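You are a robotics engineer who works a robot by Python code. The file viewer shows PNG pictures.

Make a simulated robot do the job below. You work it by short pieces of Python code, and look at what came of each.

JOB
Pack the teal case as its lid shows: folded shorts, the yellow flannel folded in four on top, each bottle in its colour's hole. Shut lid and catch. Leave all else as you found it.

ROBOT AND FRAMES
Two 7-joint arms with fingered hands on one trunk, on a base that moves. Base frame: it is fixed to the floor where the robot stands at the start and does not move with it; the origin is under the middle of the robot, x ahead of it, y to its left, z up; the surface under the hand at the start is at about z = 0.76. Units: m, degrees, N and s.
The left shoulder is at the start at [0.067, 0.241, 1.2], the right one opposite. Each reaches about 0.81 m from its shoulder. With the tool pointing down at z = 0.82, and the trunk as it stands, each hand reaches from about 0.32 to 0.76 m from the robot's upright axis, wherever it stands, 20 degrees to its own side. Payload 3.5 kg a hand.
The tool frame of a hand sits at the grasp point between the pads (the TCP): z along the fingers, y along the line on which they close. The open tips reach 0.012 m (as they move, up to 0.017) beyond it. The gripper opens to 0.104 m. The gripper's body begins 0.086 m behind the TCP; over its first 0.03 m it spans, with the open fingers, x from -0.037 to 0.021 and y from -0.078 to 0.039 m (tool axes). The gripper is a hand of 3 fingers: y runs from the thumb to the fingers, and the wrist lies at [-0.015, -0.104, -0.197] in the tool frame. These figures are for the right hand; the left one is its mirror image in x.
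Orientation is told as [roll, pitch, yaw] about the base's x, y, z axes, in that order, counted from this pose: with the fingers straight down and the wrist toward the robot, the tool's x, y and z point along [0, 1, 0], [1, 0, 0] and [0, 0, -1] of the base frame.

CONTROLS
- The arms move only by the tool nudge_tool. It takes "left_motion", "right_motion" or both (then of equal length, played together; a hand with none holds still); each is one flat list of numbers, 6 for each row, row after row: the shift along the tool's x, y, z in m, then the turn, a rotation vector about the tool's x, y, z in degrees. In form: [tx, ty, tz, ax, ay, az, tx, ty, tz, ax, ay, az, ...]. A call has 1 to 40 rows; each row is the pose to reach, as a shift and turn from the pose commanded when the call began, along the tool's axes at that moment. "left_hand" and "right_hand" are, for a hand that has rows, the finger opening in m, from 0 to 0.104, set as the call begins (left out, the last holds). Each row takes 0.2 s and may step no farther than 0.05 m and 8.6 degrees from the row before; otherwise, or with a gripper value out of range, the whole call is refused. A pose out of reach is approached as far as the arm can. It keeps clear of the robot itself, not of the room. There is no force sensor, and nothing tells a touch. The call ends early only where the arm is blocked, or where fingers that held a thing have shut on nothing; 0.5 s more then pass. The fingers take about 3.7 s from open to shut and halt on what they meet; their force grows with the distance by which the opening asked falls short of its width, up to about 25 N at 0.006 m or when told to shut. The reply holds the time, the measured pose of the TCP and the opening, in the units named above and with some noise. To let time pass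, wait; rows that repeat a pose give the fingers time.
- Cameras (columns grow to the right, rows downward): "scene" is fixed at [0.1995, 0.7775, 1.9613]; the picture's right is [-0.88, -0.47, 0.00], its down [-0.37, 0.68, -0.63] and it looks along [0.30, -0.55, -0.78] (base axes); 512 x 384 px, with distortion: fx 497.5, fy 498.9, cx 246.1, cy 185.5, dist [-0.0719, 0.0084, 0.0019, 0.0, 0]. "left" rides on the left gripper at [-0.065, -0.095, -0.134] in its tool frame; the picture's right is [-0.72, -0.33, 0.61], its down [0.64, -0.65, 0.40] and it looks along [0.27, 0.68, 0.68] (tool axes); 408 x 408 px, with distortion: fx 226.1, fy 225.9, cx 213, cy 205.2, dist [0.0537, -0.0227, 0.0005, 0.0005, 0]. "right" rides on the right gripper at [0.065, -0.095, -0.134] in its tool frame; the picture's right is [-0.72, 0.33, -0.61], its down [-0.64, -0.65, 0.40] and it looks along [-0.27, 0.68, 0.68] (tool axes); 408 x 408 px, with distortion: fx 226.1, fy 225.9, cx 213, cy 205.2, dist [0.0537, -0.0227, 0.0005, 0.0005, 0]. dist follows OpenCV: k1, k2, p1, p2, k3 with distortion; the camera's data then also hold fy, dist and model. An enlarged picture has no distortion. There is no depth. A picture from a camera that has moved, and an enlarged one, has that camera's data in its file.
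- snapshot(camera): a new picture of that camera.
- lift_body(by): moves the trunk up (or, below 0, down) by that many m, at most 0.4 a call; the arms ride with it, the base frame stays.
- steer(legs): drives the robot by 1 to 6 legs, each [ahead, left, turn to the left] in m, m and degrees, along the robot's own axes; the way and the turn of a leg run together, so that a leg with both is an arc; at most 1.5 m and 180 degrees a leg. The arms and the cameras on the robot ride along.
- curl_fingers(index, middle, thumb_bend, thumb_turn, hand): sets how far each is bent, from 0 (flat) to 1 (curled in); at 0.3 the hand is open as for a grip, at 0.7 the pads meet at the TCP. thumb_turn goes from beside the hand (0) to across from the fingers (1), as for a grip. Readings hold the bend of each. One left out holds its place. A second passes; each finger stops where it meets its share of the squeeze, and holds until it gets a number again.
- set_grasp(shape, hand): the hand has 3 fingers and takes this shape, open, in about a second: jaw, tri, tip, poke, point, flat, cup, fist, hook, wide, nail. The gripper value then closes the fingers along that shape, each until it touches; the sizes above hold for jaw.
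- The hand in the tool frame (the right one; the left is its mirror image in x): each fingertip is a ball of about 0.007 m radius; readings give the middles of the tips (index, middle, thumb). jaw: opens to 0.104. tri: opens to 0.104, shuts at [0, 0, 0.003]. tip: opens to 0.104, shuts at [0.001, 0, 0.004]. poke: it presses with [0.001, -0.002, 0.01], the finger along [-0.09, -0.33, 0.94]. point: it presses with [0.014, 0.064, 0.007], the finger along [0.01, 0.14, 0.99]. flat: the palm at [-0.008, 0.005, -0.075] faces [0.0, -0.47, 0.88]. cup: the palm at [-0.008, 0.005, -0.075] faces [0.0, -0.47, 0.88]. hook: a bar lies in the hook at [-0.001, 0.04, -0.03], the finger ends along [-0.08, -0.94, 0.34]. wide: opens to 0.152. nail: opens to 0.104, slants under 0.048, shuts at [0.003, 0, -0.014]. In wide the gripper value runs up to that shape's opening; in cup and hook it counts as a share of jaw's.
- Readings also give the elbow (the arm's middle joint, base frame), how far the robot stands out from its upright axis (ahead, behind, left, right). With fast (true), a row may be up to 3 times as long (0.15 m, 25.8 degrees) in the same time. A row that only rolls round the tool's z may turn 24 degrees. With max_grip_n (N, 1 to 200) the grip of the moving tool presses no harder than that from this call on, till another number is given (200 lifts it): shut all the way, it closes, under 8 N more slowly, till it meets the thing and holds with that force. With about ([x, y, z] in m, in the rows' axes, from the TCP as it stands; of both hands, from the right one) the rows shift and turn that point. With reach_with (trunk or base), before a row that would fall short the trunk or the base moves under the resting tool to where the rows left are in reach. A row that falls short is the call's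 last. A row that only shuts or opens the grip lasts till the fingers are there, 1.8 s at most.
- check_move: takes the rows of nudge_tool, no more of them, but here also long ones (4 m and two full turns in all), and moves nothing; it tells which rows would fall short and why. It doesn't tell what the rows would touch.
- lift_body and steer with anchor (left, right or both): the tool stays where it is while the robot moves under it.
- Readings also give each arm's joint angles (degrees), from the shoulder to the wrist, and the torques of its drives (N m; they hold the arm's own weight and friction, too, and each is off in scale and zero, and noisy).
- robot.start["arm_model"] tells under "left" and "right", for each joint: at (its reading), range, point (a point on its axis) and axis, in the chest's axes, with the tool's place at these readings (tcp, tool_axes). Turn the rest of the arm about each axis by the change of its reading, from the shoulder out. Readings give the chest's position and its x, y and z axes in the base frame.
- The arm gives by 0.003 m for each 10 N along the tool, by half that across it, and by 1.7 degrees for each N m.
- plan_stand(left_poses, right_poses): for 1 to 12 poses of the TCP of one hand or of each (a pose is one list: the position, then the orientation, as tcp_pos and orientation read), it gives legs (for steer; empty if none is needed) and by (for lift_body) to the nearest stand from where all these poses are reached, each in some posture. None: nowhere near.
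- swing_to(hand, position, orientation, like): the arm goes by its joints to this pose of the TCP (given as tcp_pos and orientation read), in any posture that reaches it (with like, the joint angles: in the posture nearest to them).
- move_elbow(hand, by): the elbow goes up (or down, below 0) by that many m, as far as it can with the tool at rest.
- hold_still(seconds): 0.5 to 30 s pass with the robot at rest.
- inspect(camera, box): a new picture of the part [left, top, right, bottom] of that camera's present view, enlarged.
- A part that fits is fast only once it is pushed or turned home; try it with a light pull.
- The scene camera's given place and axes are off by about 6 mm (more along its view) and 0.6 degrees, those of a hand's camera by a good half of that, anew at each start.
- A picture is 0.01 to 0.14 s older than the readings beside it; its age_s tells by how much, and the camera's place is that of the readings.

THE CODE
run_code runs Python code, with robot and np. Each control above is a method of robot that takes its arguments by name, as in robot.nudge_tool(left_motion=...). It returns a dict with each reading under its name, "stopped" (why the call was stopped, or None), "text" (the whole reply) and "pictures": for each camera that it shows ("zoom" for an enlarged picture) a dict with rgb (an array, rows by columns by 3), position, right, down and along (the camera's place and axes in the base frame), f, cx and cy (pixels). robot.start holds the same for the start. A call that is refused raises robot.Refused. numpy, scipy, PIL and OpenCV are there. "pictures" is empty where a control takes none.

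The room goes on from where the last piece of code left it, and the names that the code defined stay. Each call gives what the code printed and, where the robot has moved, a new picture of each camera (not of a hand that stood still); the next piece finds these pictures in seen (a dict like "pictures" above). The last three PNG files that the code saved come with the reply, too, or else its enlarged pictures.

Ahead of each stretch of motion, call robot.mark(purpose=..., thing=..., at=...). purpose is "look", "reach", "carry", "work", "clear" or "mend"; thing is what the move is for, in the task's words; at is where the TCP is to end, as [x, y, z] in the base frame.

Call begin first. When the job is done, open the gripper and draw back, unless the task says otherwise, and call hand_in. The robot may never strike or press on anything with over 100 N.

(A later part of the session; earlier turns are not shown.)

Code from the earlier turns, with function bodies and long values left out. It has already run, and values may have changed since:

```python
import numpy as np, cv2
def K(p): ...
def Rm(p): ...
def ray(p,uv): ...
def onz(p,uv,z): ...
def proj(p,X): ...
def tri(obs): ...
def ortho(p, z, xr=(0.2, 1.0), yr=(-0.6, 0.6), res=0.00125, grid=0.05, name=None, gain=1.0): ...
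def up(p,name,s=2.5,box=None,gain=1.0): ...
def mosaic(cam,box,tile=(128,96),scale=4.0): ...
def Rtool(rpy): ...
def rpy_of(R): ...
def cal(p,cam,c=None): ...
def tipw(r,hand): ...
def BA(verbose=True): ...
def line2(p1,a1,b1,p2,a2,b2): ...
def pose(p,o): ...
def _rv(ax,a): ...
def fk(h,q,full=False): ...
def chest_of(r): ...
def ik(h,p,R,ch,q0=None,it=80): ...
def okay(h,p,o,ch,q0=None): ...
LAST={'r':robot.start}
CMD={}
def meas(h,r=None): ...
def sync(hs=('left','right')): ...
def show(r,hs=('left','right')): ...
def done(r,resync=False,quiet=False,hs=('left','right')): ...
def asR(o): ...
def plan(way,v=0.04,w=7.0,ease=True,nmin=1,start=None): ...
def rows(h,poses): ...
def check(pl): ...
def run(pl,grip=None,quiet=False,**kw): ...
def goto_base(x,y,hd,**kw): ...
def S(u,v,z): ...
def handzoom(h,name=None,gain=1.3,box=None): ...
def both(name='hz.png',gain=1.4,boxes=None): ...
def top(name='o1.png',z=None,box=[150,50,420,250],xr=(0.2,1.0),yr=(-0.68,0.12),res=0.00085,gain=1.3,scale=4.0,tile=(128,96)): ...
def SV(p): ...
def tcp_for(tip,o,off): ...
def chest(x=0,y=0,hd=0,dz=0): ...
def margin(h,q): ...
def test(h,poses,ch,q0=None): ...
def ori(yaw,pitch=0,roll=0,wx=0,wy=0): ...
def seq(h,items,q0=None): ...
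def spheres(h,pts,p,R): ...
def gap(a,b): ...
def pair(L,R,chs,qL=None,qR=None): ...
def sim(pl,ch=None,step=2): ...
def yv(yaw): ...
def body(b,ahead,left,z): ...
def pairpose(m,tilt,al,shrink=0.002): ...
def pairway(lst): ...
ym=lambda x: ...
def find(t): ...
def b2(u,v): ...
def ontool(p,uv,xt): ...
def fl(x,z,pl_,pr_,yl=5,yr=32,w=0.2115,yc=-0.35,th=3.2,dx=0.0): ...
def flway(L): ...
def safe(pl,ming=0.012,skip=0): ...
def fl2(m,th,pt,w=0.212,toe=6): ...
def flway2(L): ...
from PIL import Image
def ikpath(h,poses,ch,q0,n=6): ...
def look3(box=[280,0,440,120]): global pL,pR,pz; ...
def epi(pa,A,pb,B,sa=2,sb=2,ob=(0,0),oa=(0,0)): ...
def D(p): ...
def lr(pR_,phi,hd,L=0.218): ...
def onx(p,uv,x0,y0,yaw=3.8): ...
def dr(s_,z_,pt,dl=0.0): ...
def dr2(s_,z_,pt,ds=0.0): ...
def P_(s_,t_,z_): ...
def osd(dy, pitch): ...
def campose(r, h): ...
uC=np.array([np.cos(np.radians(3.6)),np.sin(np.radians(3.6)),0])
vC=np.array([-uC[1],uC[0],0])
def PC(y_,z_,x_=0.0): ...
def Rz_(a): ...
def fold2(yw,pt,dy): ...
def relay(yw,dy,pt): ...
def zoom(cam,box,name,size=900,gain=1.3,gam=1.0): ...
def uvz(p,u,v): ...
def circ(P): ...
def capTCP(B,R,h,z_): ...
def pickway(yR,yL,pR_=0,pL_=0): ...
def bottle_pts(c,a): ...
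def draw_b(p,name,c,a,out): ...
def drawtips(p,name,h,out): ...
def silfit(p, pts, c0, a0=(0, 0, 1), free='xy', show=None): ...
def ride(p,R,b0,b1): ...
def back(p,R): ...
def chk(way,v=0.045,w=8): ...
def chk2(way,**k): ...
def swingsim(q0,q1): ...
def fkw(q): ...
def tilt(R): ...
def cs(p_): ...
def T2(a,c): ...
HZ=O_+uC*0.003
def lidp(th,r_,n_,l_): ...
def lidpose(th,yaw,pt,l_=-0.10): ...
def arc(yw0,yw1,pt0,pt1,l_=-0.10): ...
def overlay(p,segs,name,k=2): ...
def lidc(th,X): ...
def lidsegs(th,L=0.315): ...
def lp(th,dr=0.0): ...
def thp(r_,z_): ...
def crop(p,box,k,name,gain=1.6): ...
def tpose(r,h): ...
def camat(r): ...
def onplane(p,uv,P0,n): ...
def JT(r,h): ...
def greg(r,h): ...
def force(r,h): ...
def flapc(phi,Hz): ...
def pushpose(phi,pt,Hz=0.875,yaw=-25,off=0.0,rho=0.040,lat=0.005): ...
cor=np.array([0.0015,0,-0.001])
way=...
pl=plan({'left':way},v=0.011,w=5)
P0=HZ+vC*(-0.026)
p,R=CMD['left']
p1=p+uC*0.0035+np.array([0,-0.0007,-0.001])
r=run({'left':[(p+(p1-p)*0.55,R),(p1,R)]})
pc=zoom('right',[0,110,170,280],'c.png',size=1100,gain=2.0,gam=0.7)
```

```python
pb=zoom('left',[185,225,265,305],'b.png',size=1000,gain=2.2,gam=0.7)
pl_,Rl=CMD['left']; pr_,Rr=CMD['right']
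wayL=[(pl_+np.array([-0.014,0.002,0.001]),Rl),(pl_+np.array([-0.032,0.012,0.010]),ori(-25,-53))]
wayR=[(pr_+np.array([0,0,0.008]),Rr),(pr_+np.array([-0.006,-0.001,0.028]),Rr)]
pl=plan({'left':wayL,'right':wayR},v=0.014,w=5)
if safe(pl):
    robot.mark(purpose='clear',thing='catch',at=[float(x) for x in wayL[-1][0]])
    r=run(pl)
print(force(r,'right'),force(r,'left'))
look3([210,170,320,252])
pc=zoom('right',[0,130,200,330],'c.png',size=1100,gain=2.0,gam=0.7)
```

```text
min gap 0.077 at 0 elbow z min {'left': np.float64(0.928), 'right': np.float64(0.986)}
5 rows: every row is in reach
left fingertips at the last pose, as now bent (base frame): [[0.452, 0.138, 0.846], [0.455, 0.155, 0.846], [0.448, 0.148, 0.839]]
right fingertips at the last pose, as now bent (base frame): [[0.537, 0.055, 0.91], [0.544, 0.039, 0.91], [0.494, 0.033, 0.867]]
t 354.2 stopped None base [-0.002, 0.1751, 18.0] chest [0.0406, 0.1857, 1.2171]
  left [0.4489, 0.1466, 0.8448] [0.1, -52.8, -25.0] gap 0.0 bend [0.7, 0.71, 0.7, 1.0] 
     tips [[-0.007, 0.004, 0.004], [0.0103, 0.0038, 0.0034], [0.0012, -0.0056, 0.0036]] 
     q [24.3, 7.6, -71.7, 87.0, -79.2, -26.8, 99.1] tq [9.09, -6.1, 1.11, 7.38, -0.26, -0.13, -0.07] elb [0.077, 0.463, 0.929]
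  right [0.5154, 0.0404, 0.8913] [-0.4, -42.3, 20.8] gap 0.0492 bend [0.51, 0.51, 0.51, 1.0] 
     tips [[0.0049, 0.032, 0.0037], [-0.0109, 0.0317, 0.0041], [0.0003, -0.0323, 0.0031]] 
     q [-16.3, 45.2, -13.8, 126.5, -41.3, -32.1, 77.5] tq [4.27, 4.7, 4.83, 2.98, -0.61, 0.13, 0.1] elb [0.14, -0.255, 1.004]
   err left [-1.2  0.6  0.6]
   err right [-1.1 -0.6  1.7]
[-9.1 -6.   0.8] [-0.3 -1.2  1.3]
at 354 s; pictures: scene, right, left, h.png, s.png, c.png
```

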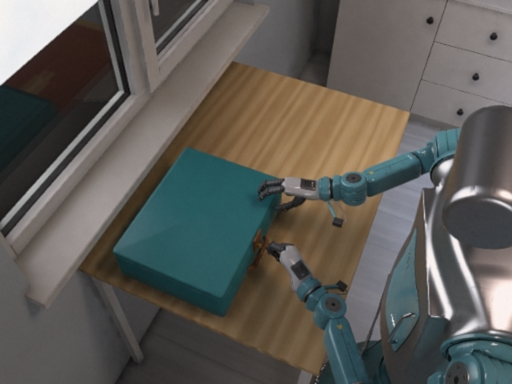

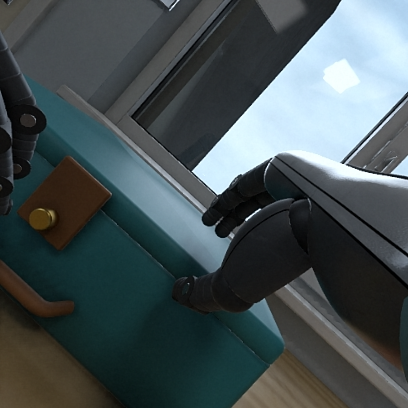

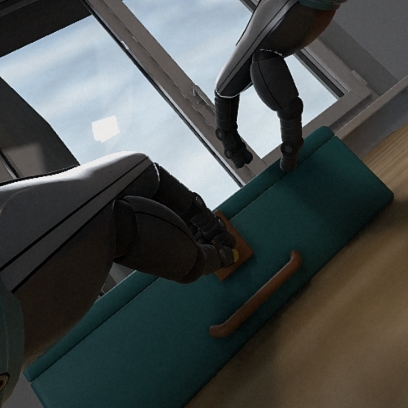

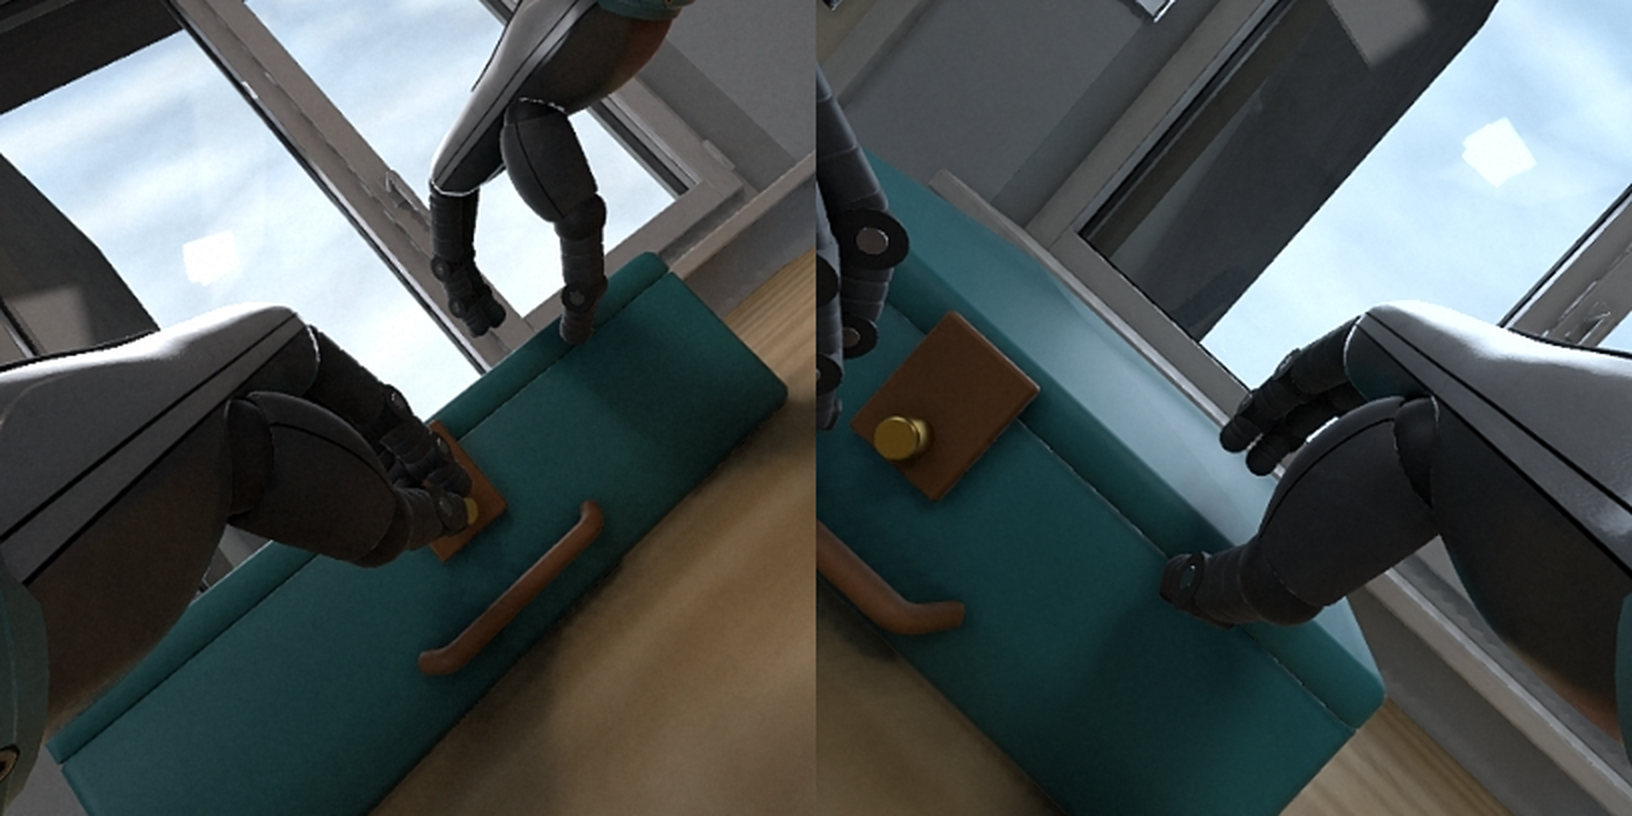

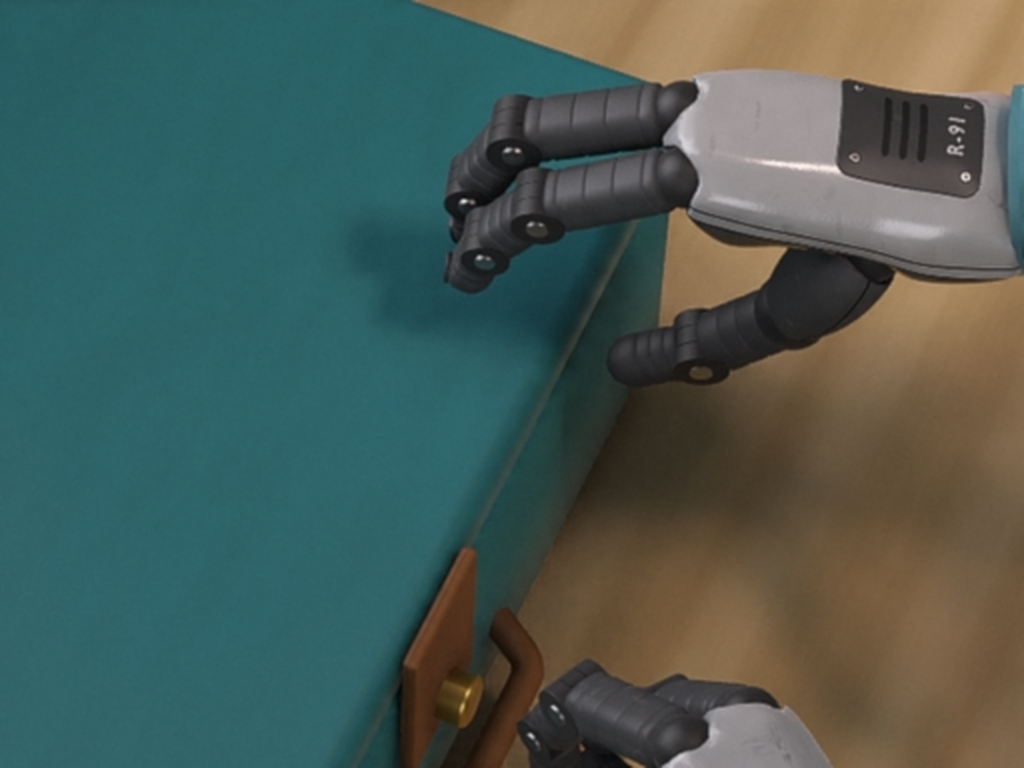

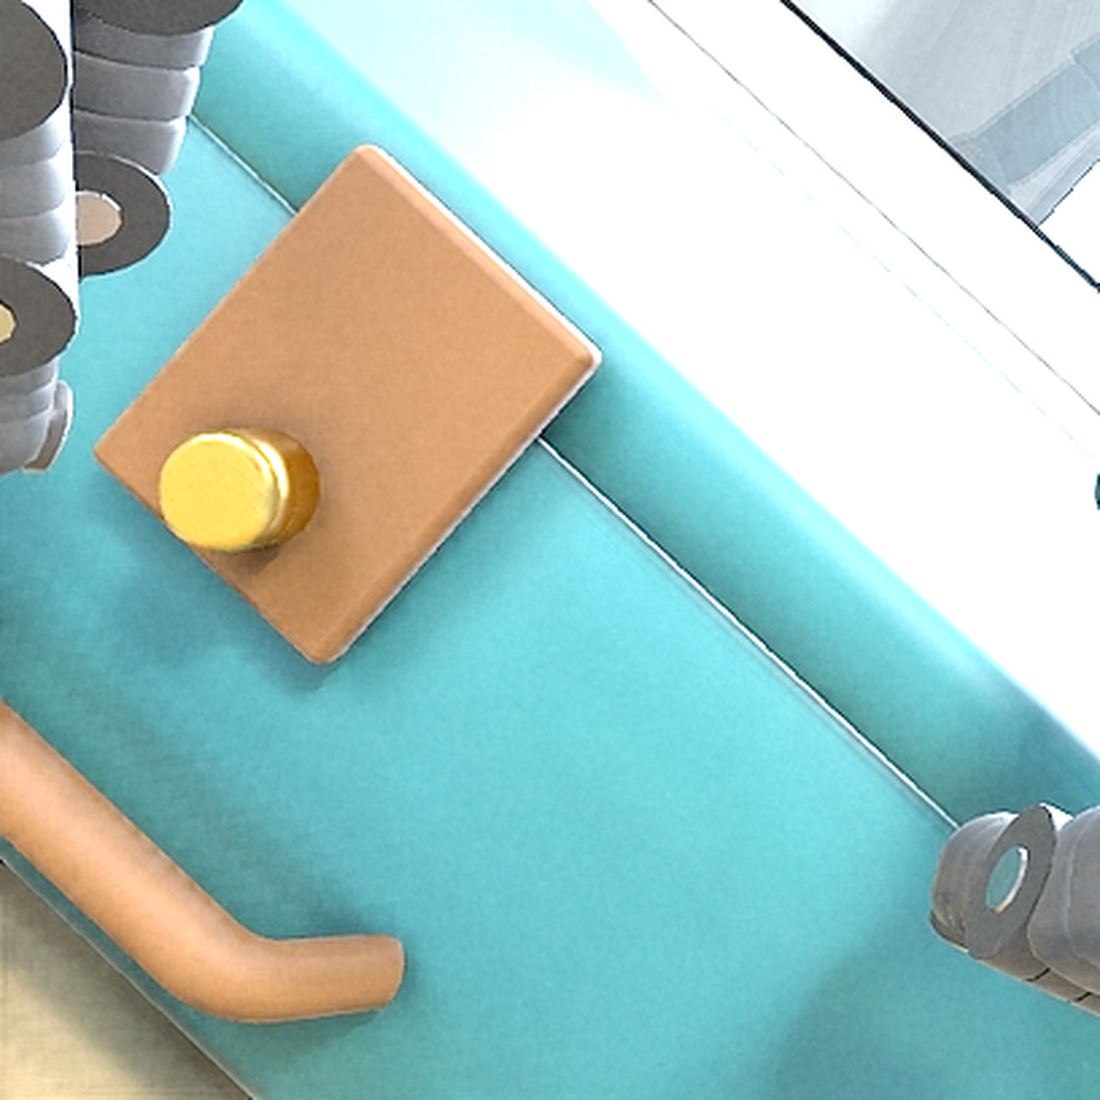

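```python
wayL=[((0.43,0.20,0.90),ori(-22,-45)),((0.41,0.30,0.98),ori(-15,-30))]
wayR=[((0.495,0.01,0.94),ori(20,-38)),((0.47,-0.05,1.0),ori(20,-28))]
pl=plan({'left':wayL,'right':wayR},v=0.035,w=6)
if safe(pl):
    robot.mark(purpose='clear',thing='teal case',at=[0.41,0.30,0.98])
    r=run(pl,grip={'left':0.07,'right':0.07})
look3([100,135,320,325])
a=robot.snapshot(camera='scene'); 
Image.fromarray(np.hstack([robot.start['pictures']['scene']['rgb'],a['pictures']['scene']['rgb']])).resize((1800,675),Image.LANCZOS).save('full.png')
```

```text
min gap 0.110 at 0 elbow z min {'left': np.float64(0.929), 'right': np.float64(1.016)}
8 rows: right hand would fall short: row 5, 6, 7, 8 (row 5: joint 4 at its end (1 is at the shoulder); short by 0.02 m and 2.0 degrees; the last pose is in reach with the trunk moved by 0.05 m; with reach_with the robot looks for a place from which the rows are in reach)
left fingertips at the last pose, as now bent (base frame): [[0.413, 0.292, 0.98], [0.417, 0.309, 0.981], [0.406, 0.302, 0.976]]
right fingertips at the last pose, as now bent (base frame): [[0.495, -0.035, 1.013], [0.501, -0.05, 1.013], [0.442, -0.06, 0.983]]
NOT RUN [0.11  0.137 0.166 0.195 0.223 0.253 0.275 0.286]
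at 354 s; pictures: scene, h.png, s.png, full.png
```

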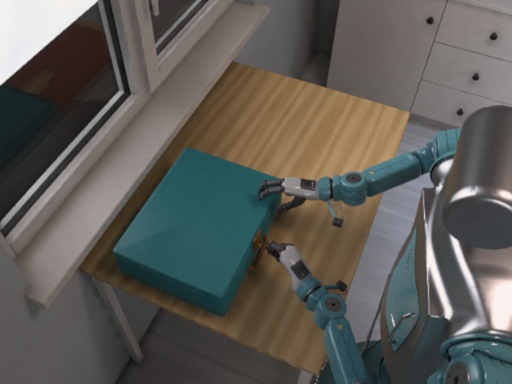

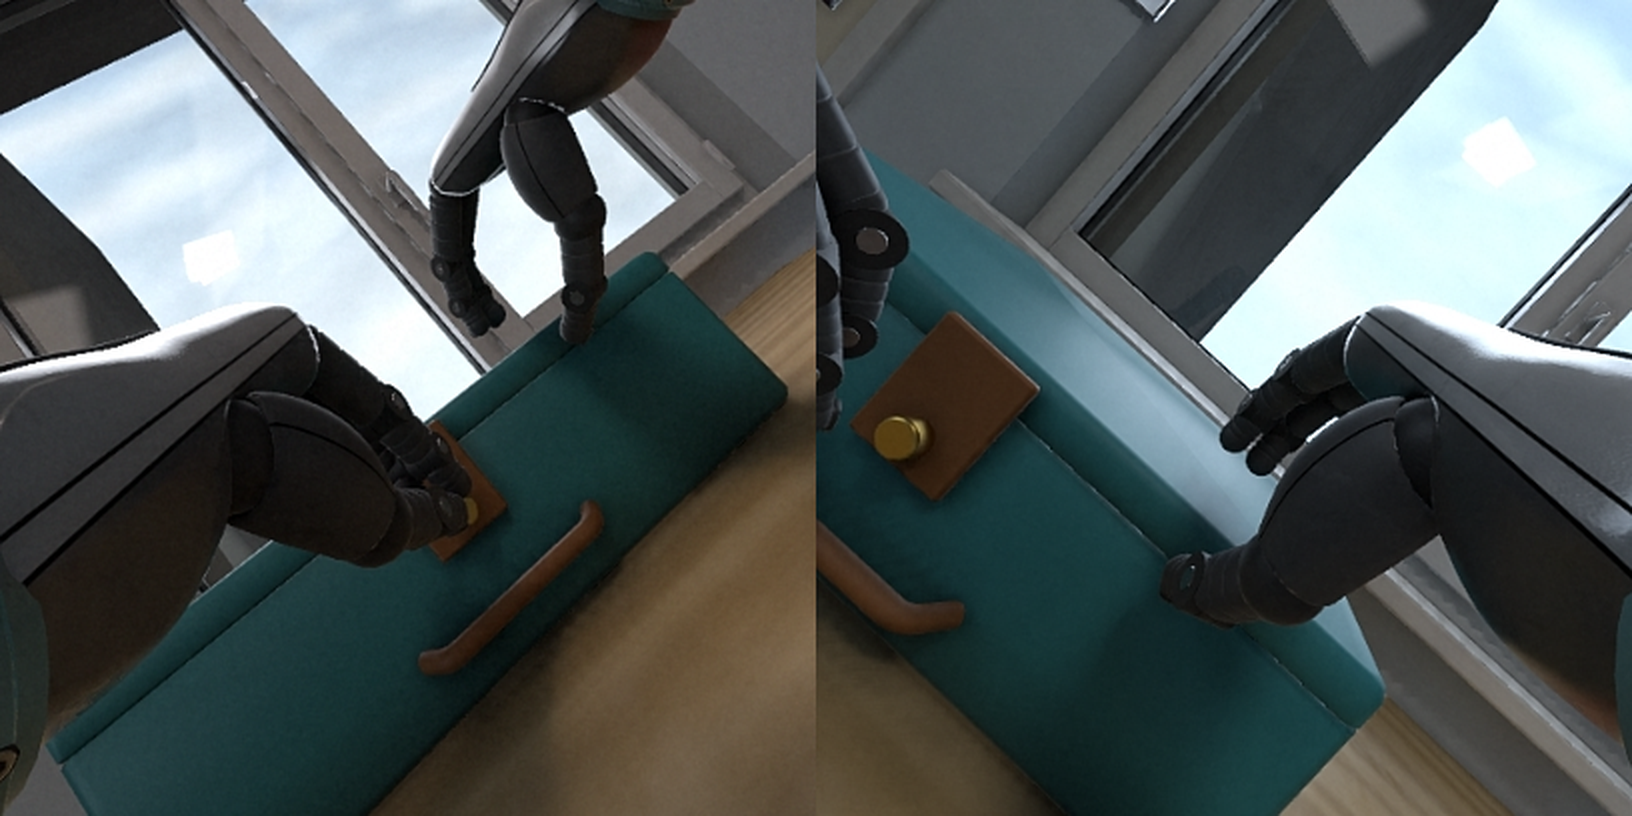

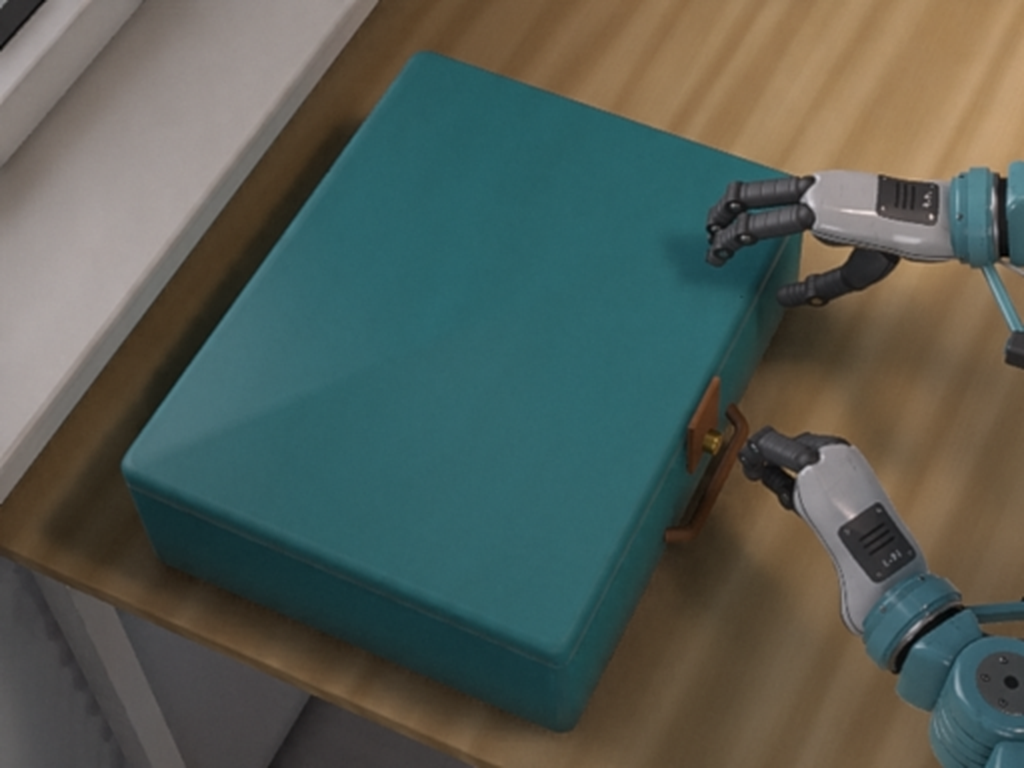

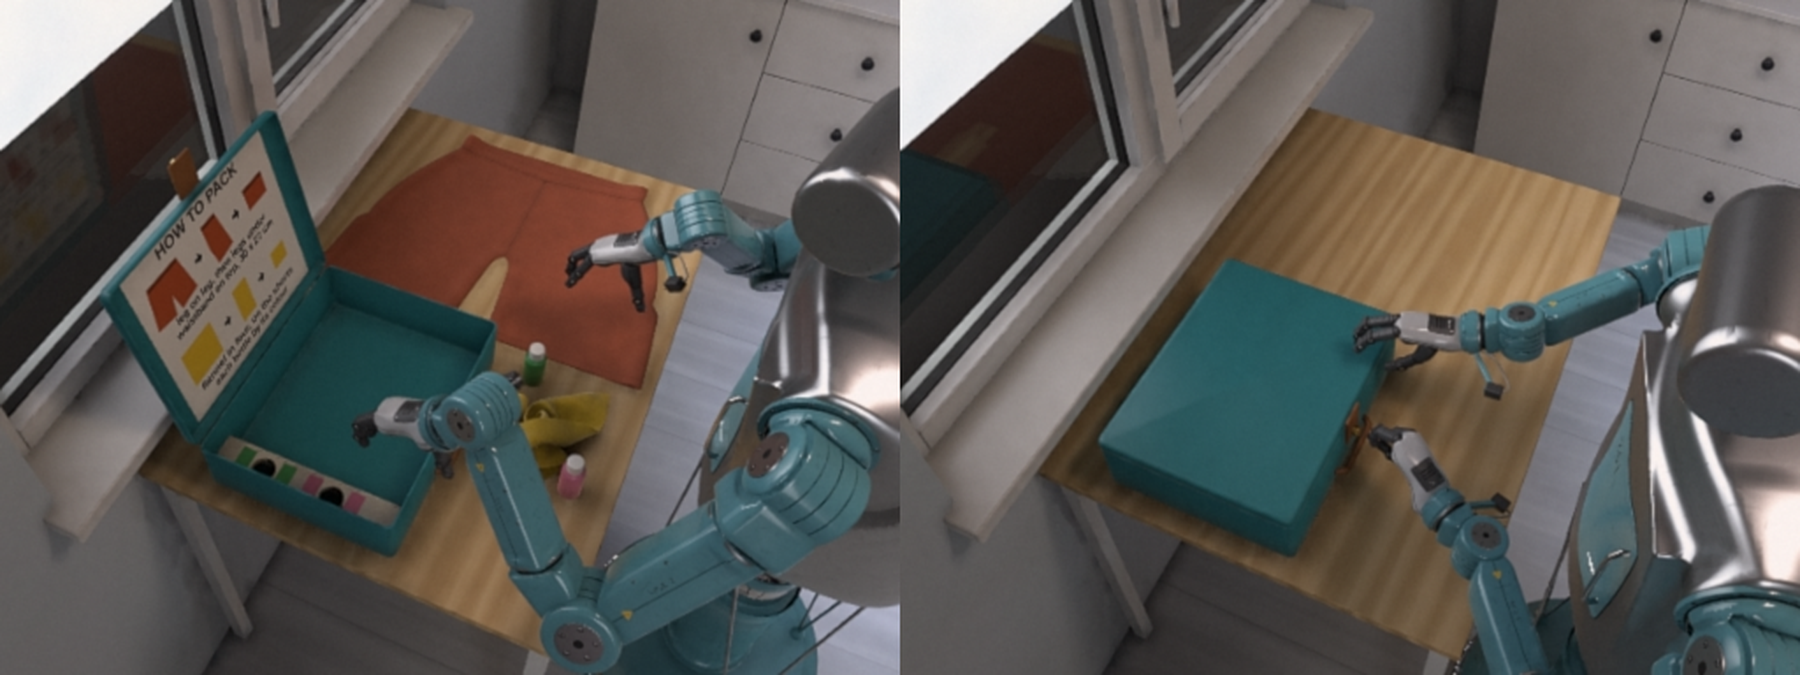

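```python
wayR=[((0.505,-0.02,0.935),ori(13,-33)),((0.49,-0.14,0.975),ori(2,-18))]
pl=plan({'left':wayL,'right':wayR},v=0.035,w=6)
if safe(pl):
    robot.mark(purpose='clear',thing='teal case',at=[0.49,-0.14,0.975])
    r=run(pl,grip={'left':0.07,'right':0.07})
look3([100,135,320,325])
```

```text
min gap 0.115 at 0 elbow z min {'left': np.float64(0.929), 'right': np.float64(1.018)}
8 rows: every row is in reach
left fingertips at the last pose, as now bent (base frame): [[0.413, 0.292, 0.98], [0.417, 0.309, 0.981], [0.406, 0.302, 0.976]]
right fingertips at the last pose, as now bent (base frame): [[0.52, -0.134, 0.983], [0.52, -0.15, 0.983], [0.458, -0.141, 0.963]]
t 356.2 stopped None base [-0.002, 0.1751, 18.0] chest [0.0407, 0.1858, 1.2168]
  left [0.4083, 0.3003, 0.9819] [0.3, -30.1, -15.3] gap 0.0682 bend [0.43, 0.43, 0.45, 0.99] 
     tips [[-0.0068, 0.0422, 0.004], [0.0109, 0.0417, 0.0045], [0.0008, -0.0428, 0.0038]] 
     q [46.0, 31.4, -67.4, 135.3, -0.3, -69.8, 53.3] tq [12.46, 0.29, 2.8, 4.52, -0.52, 0.37, -0.02] elb [0.116, 0.604, 1.011]
  right [0.4886, -0.1403, 0.9772] [0.0, -18.0, 1.9] gap 0.0701 bend [0.43, 0.43, 0.43, 0.99] 
     tips [[0.0064, 0.042, 0.0044], [-0.0104, 0.042, 0.005], [0.0005, -0.0432, 0.0028]] 
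     q [-52.6, 56.7, 49.2, 141.7, 28.5, -53.9, 51.8] tq [0.8, 4.73, 6.77, 1.2, -0.73, 0.42, 0.13] elb [0.102, -0.324, 1.123]
   err left [-1.7  0.3  1.9]
   err right [-1.4 -0.3  2.2]
at 356 s; pictures: scene, right, left, h.png, s.png
```

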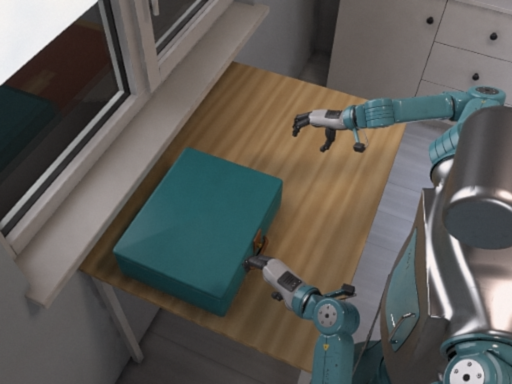

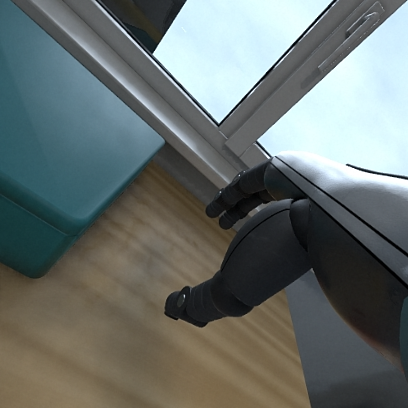

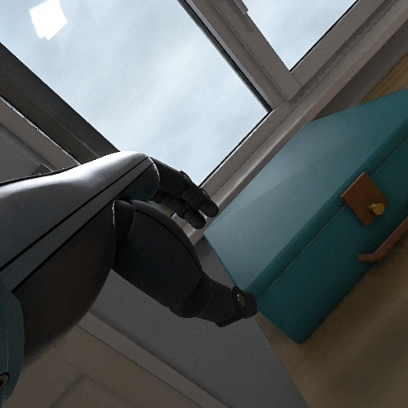

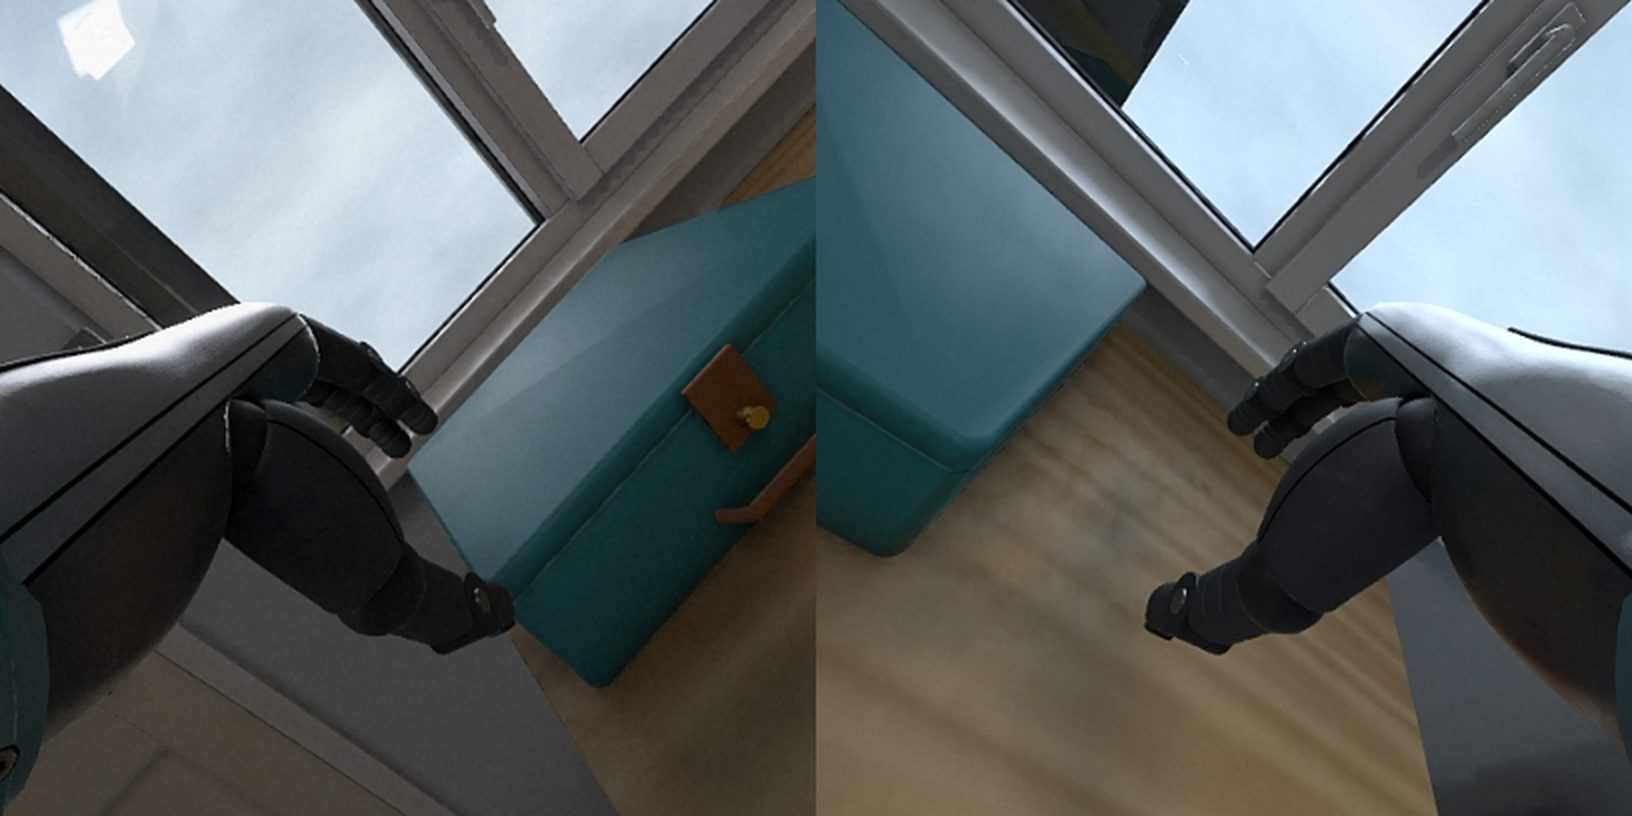

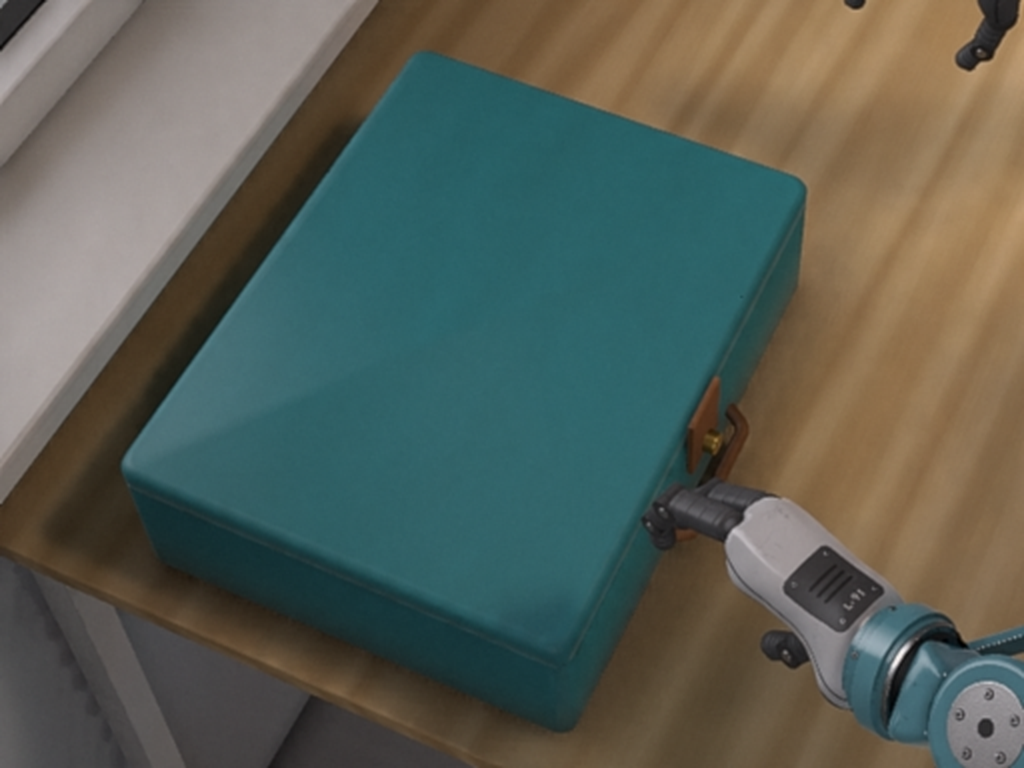

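Request:
hand_in()

```text
Handed in.
```

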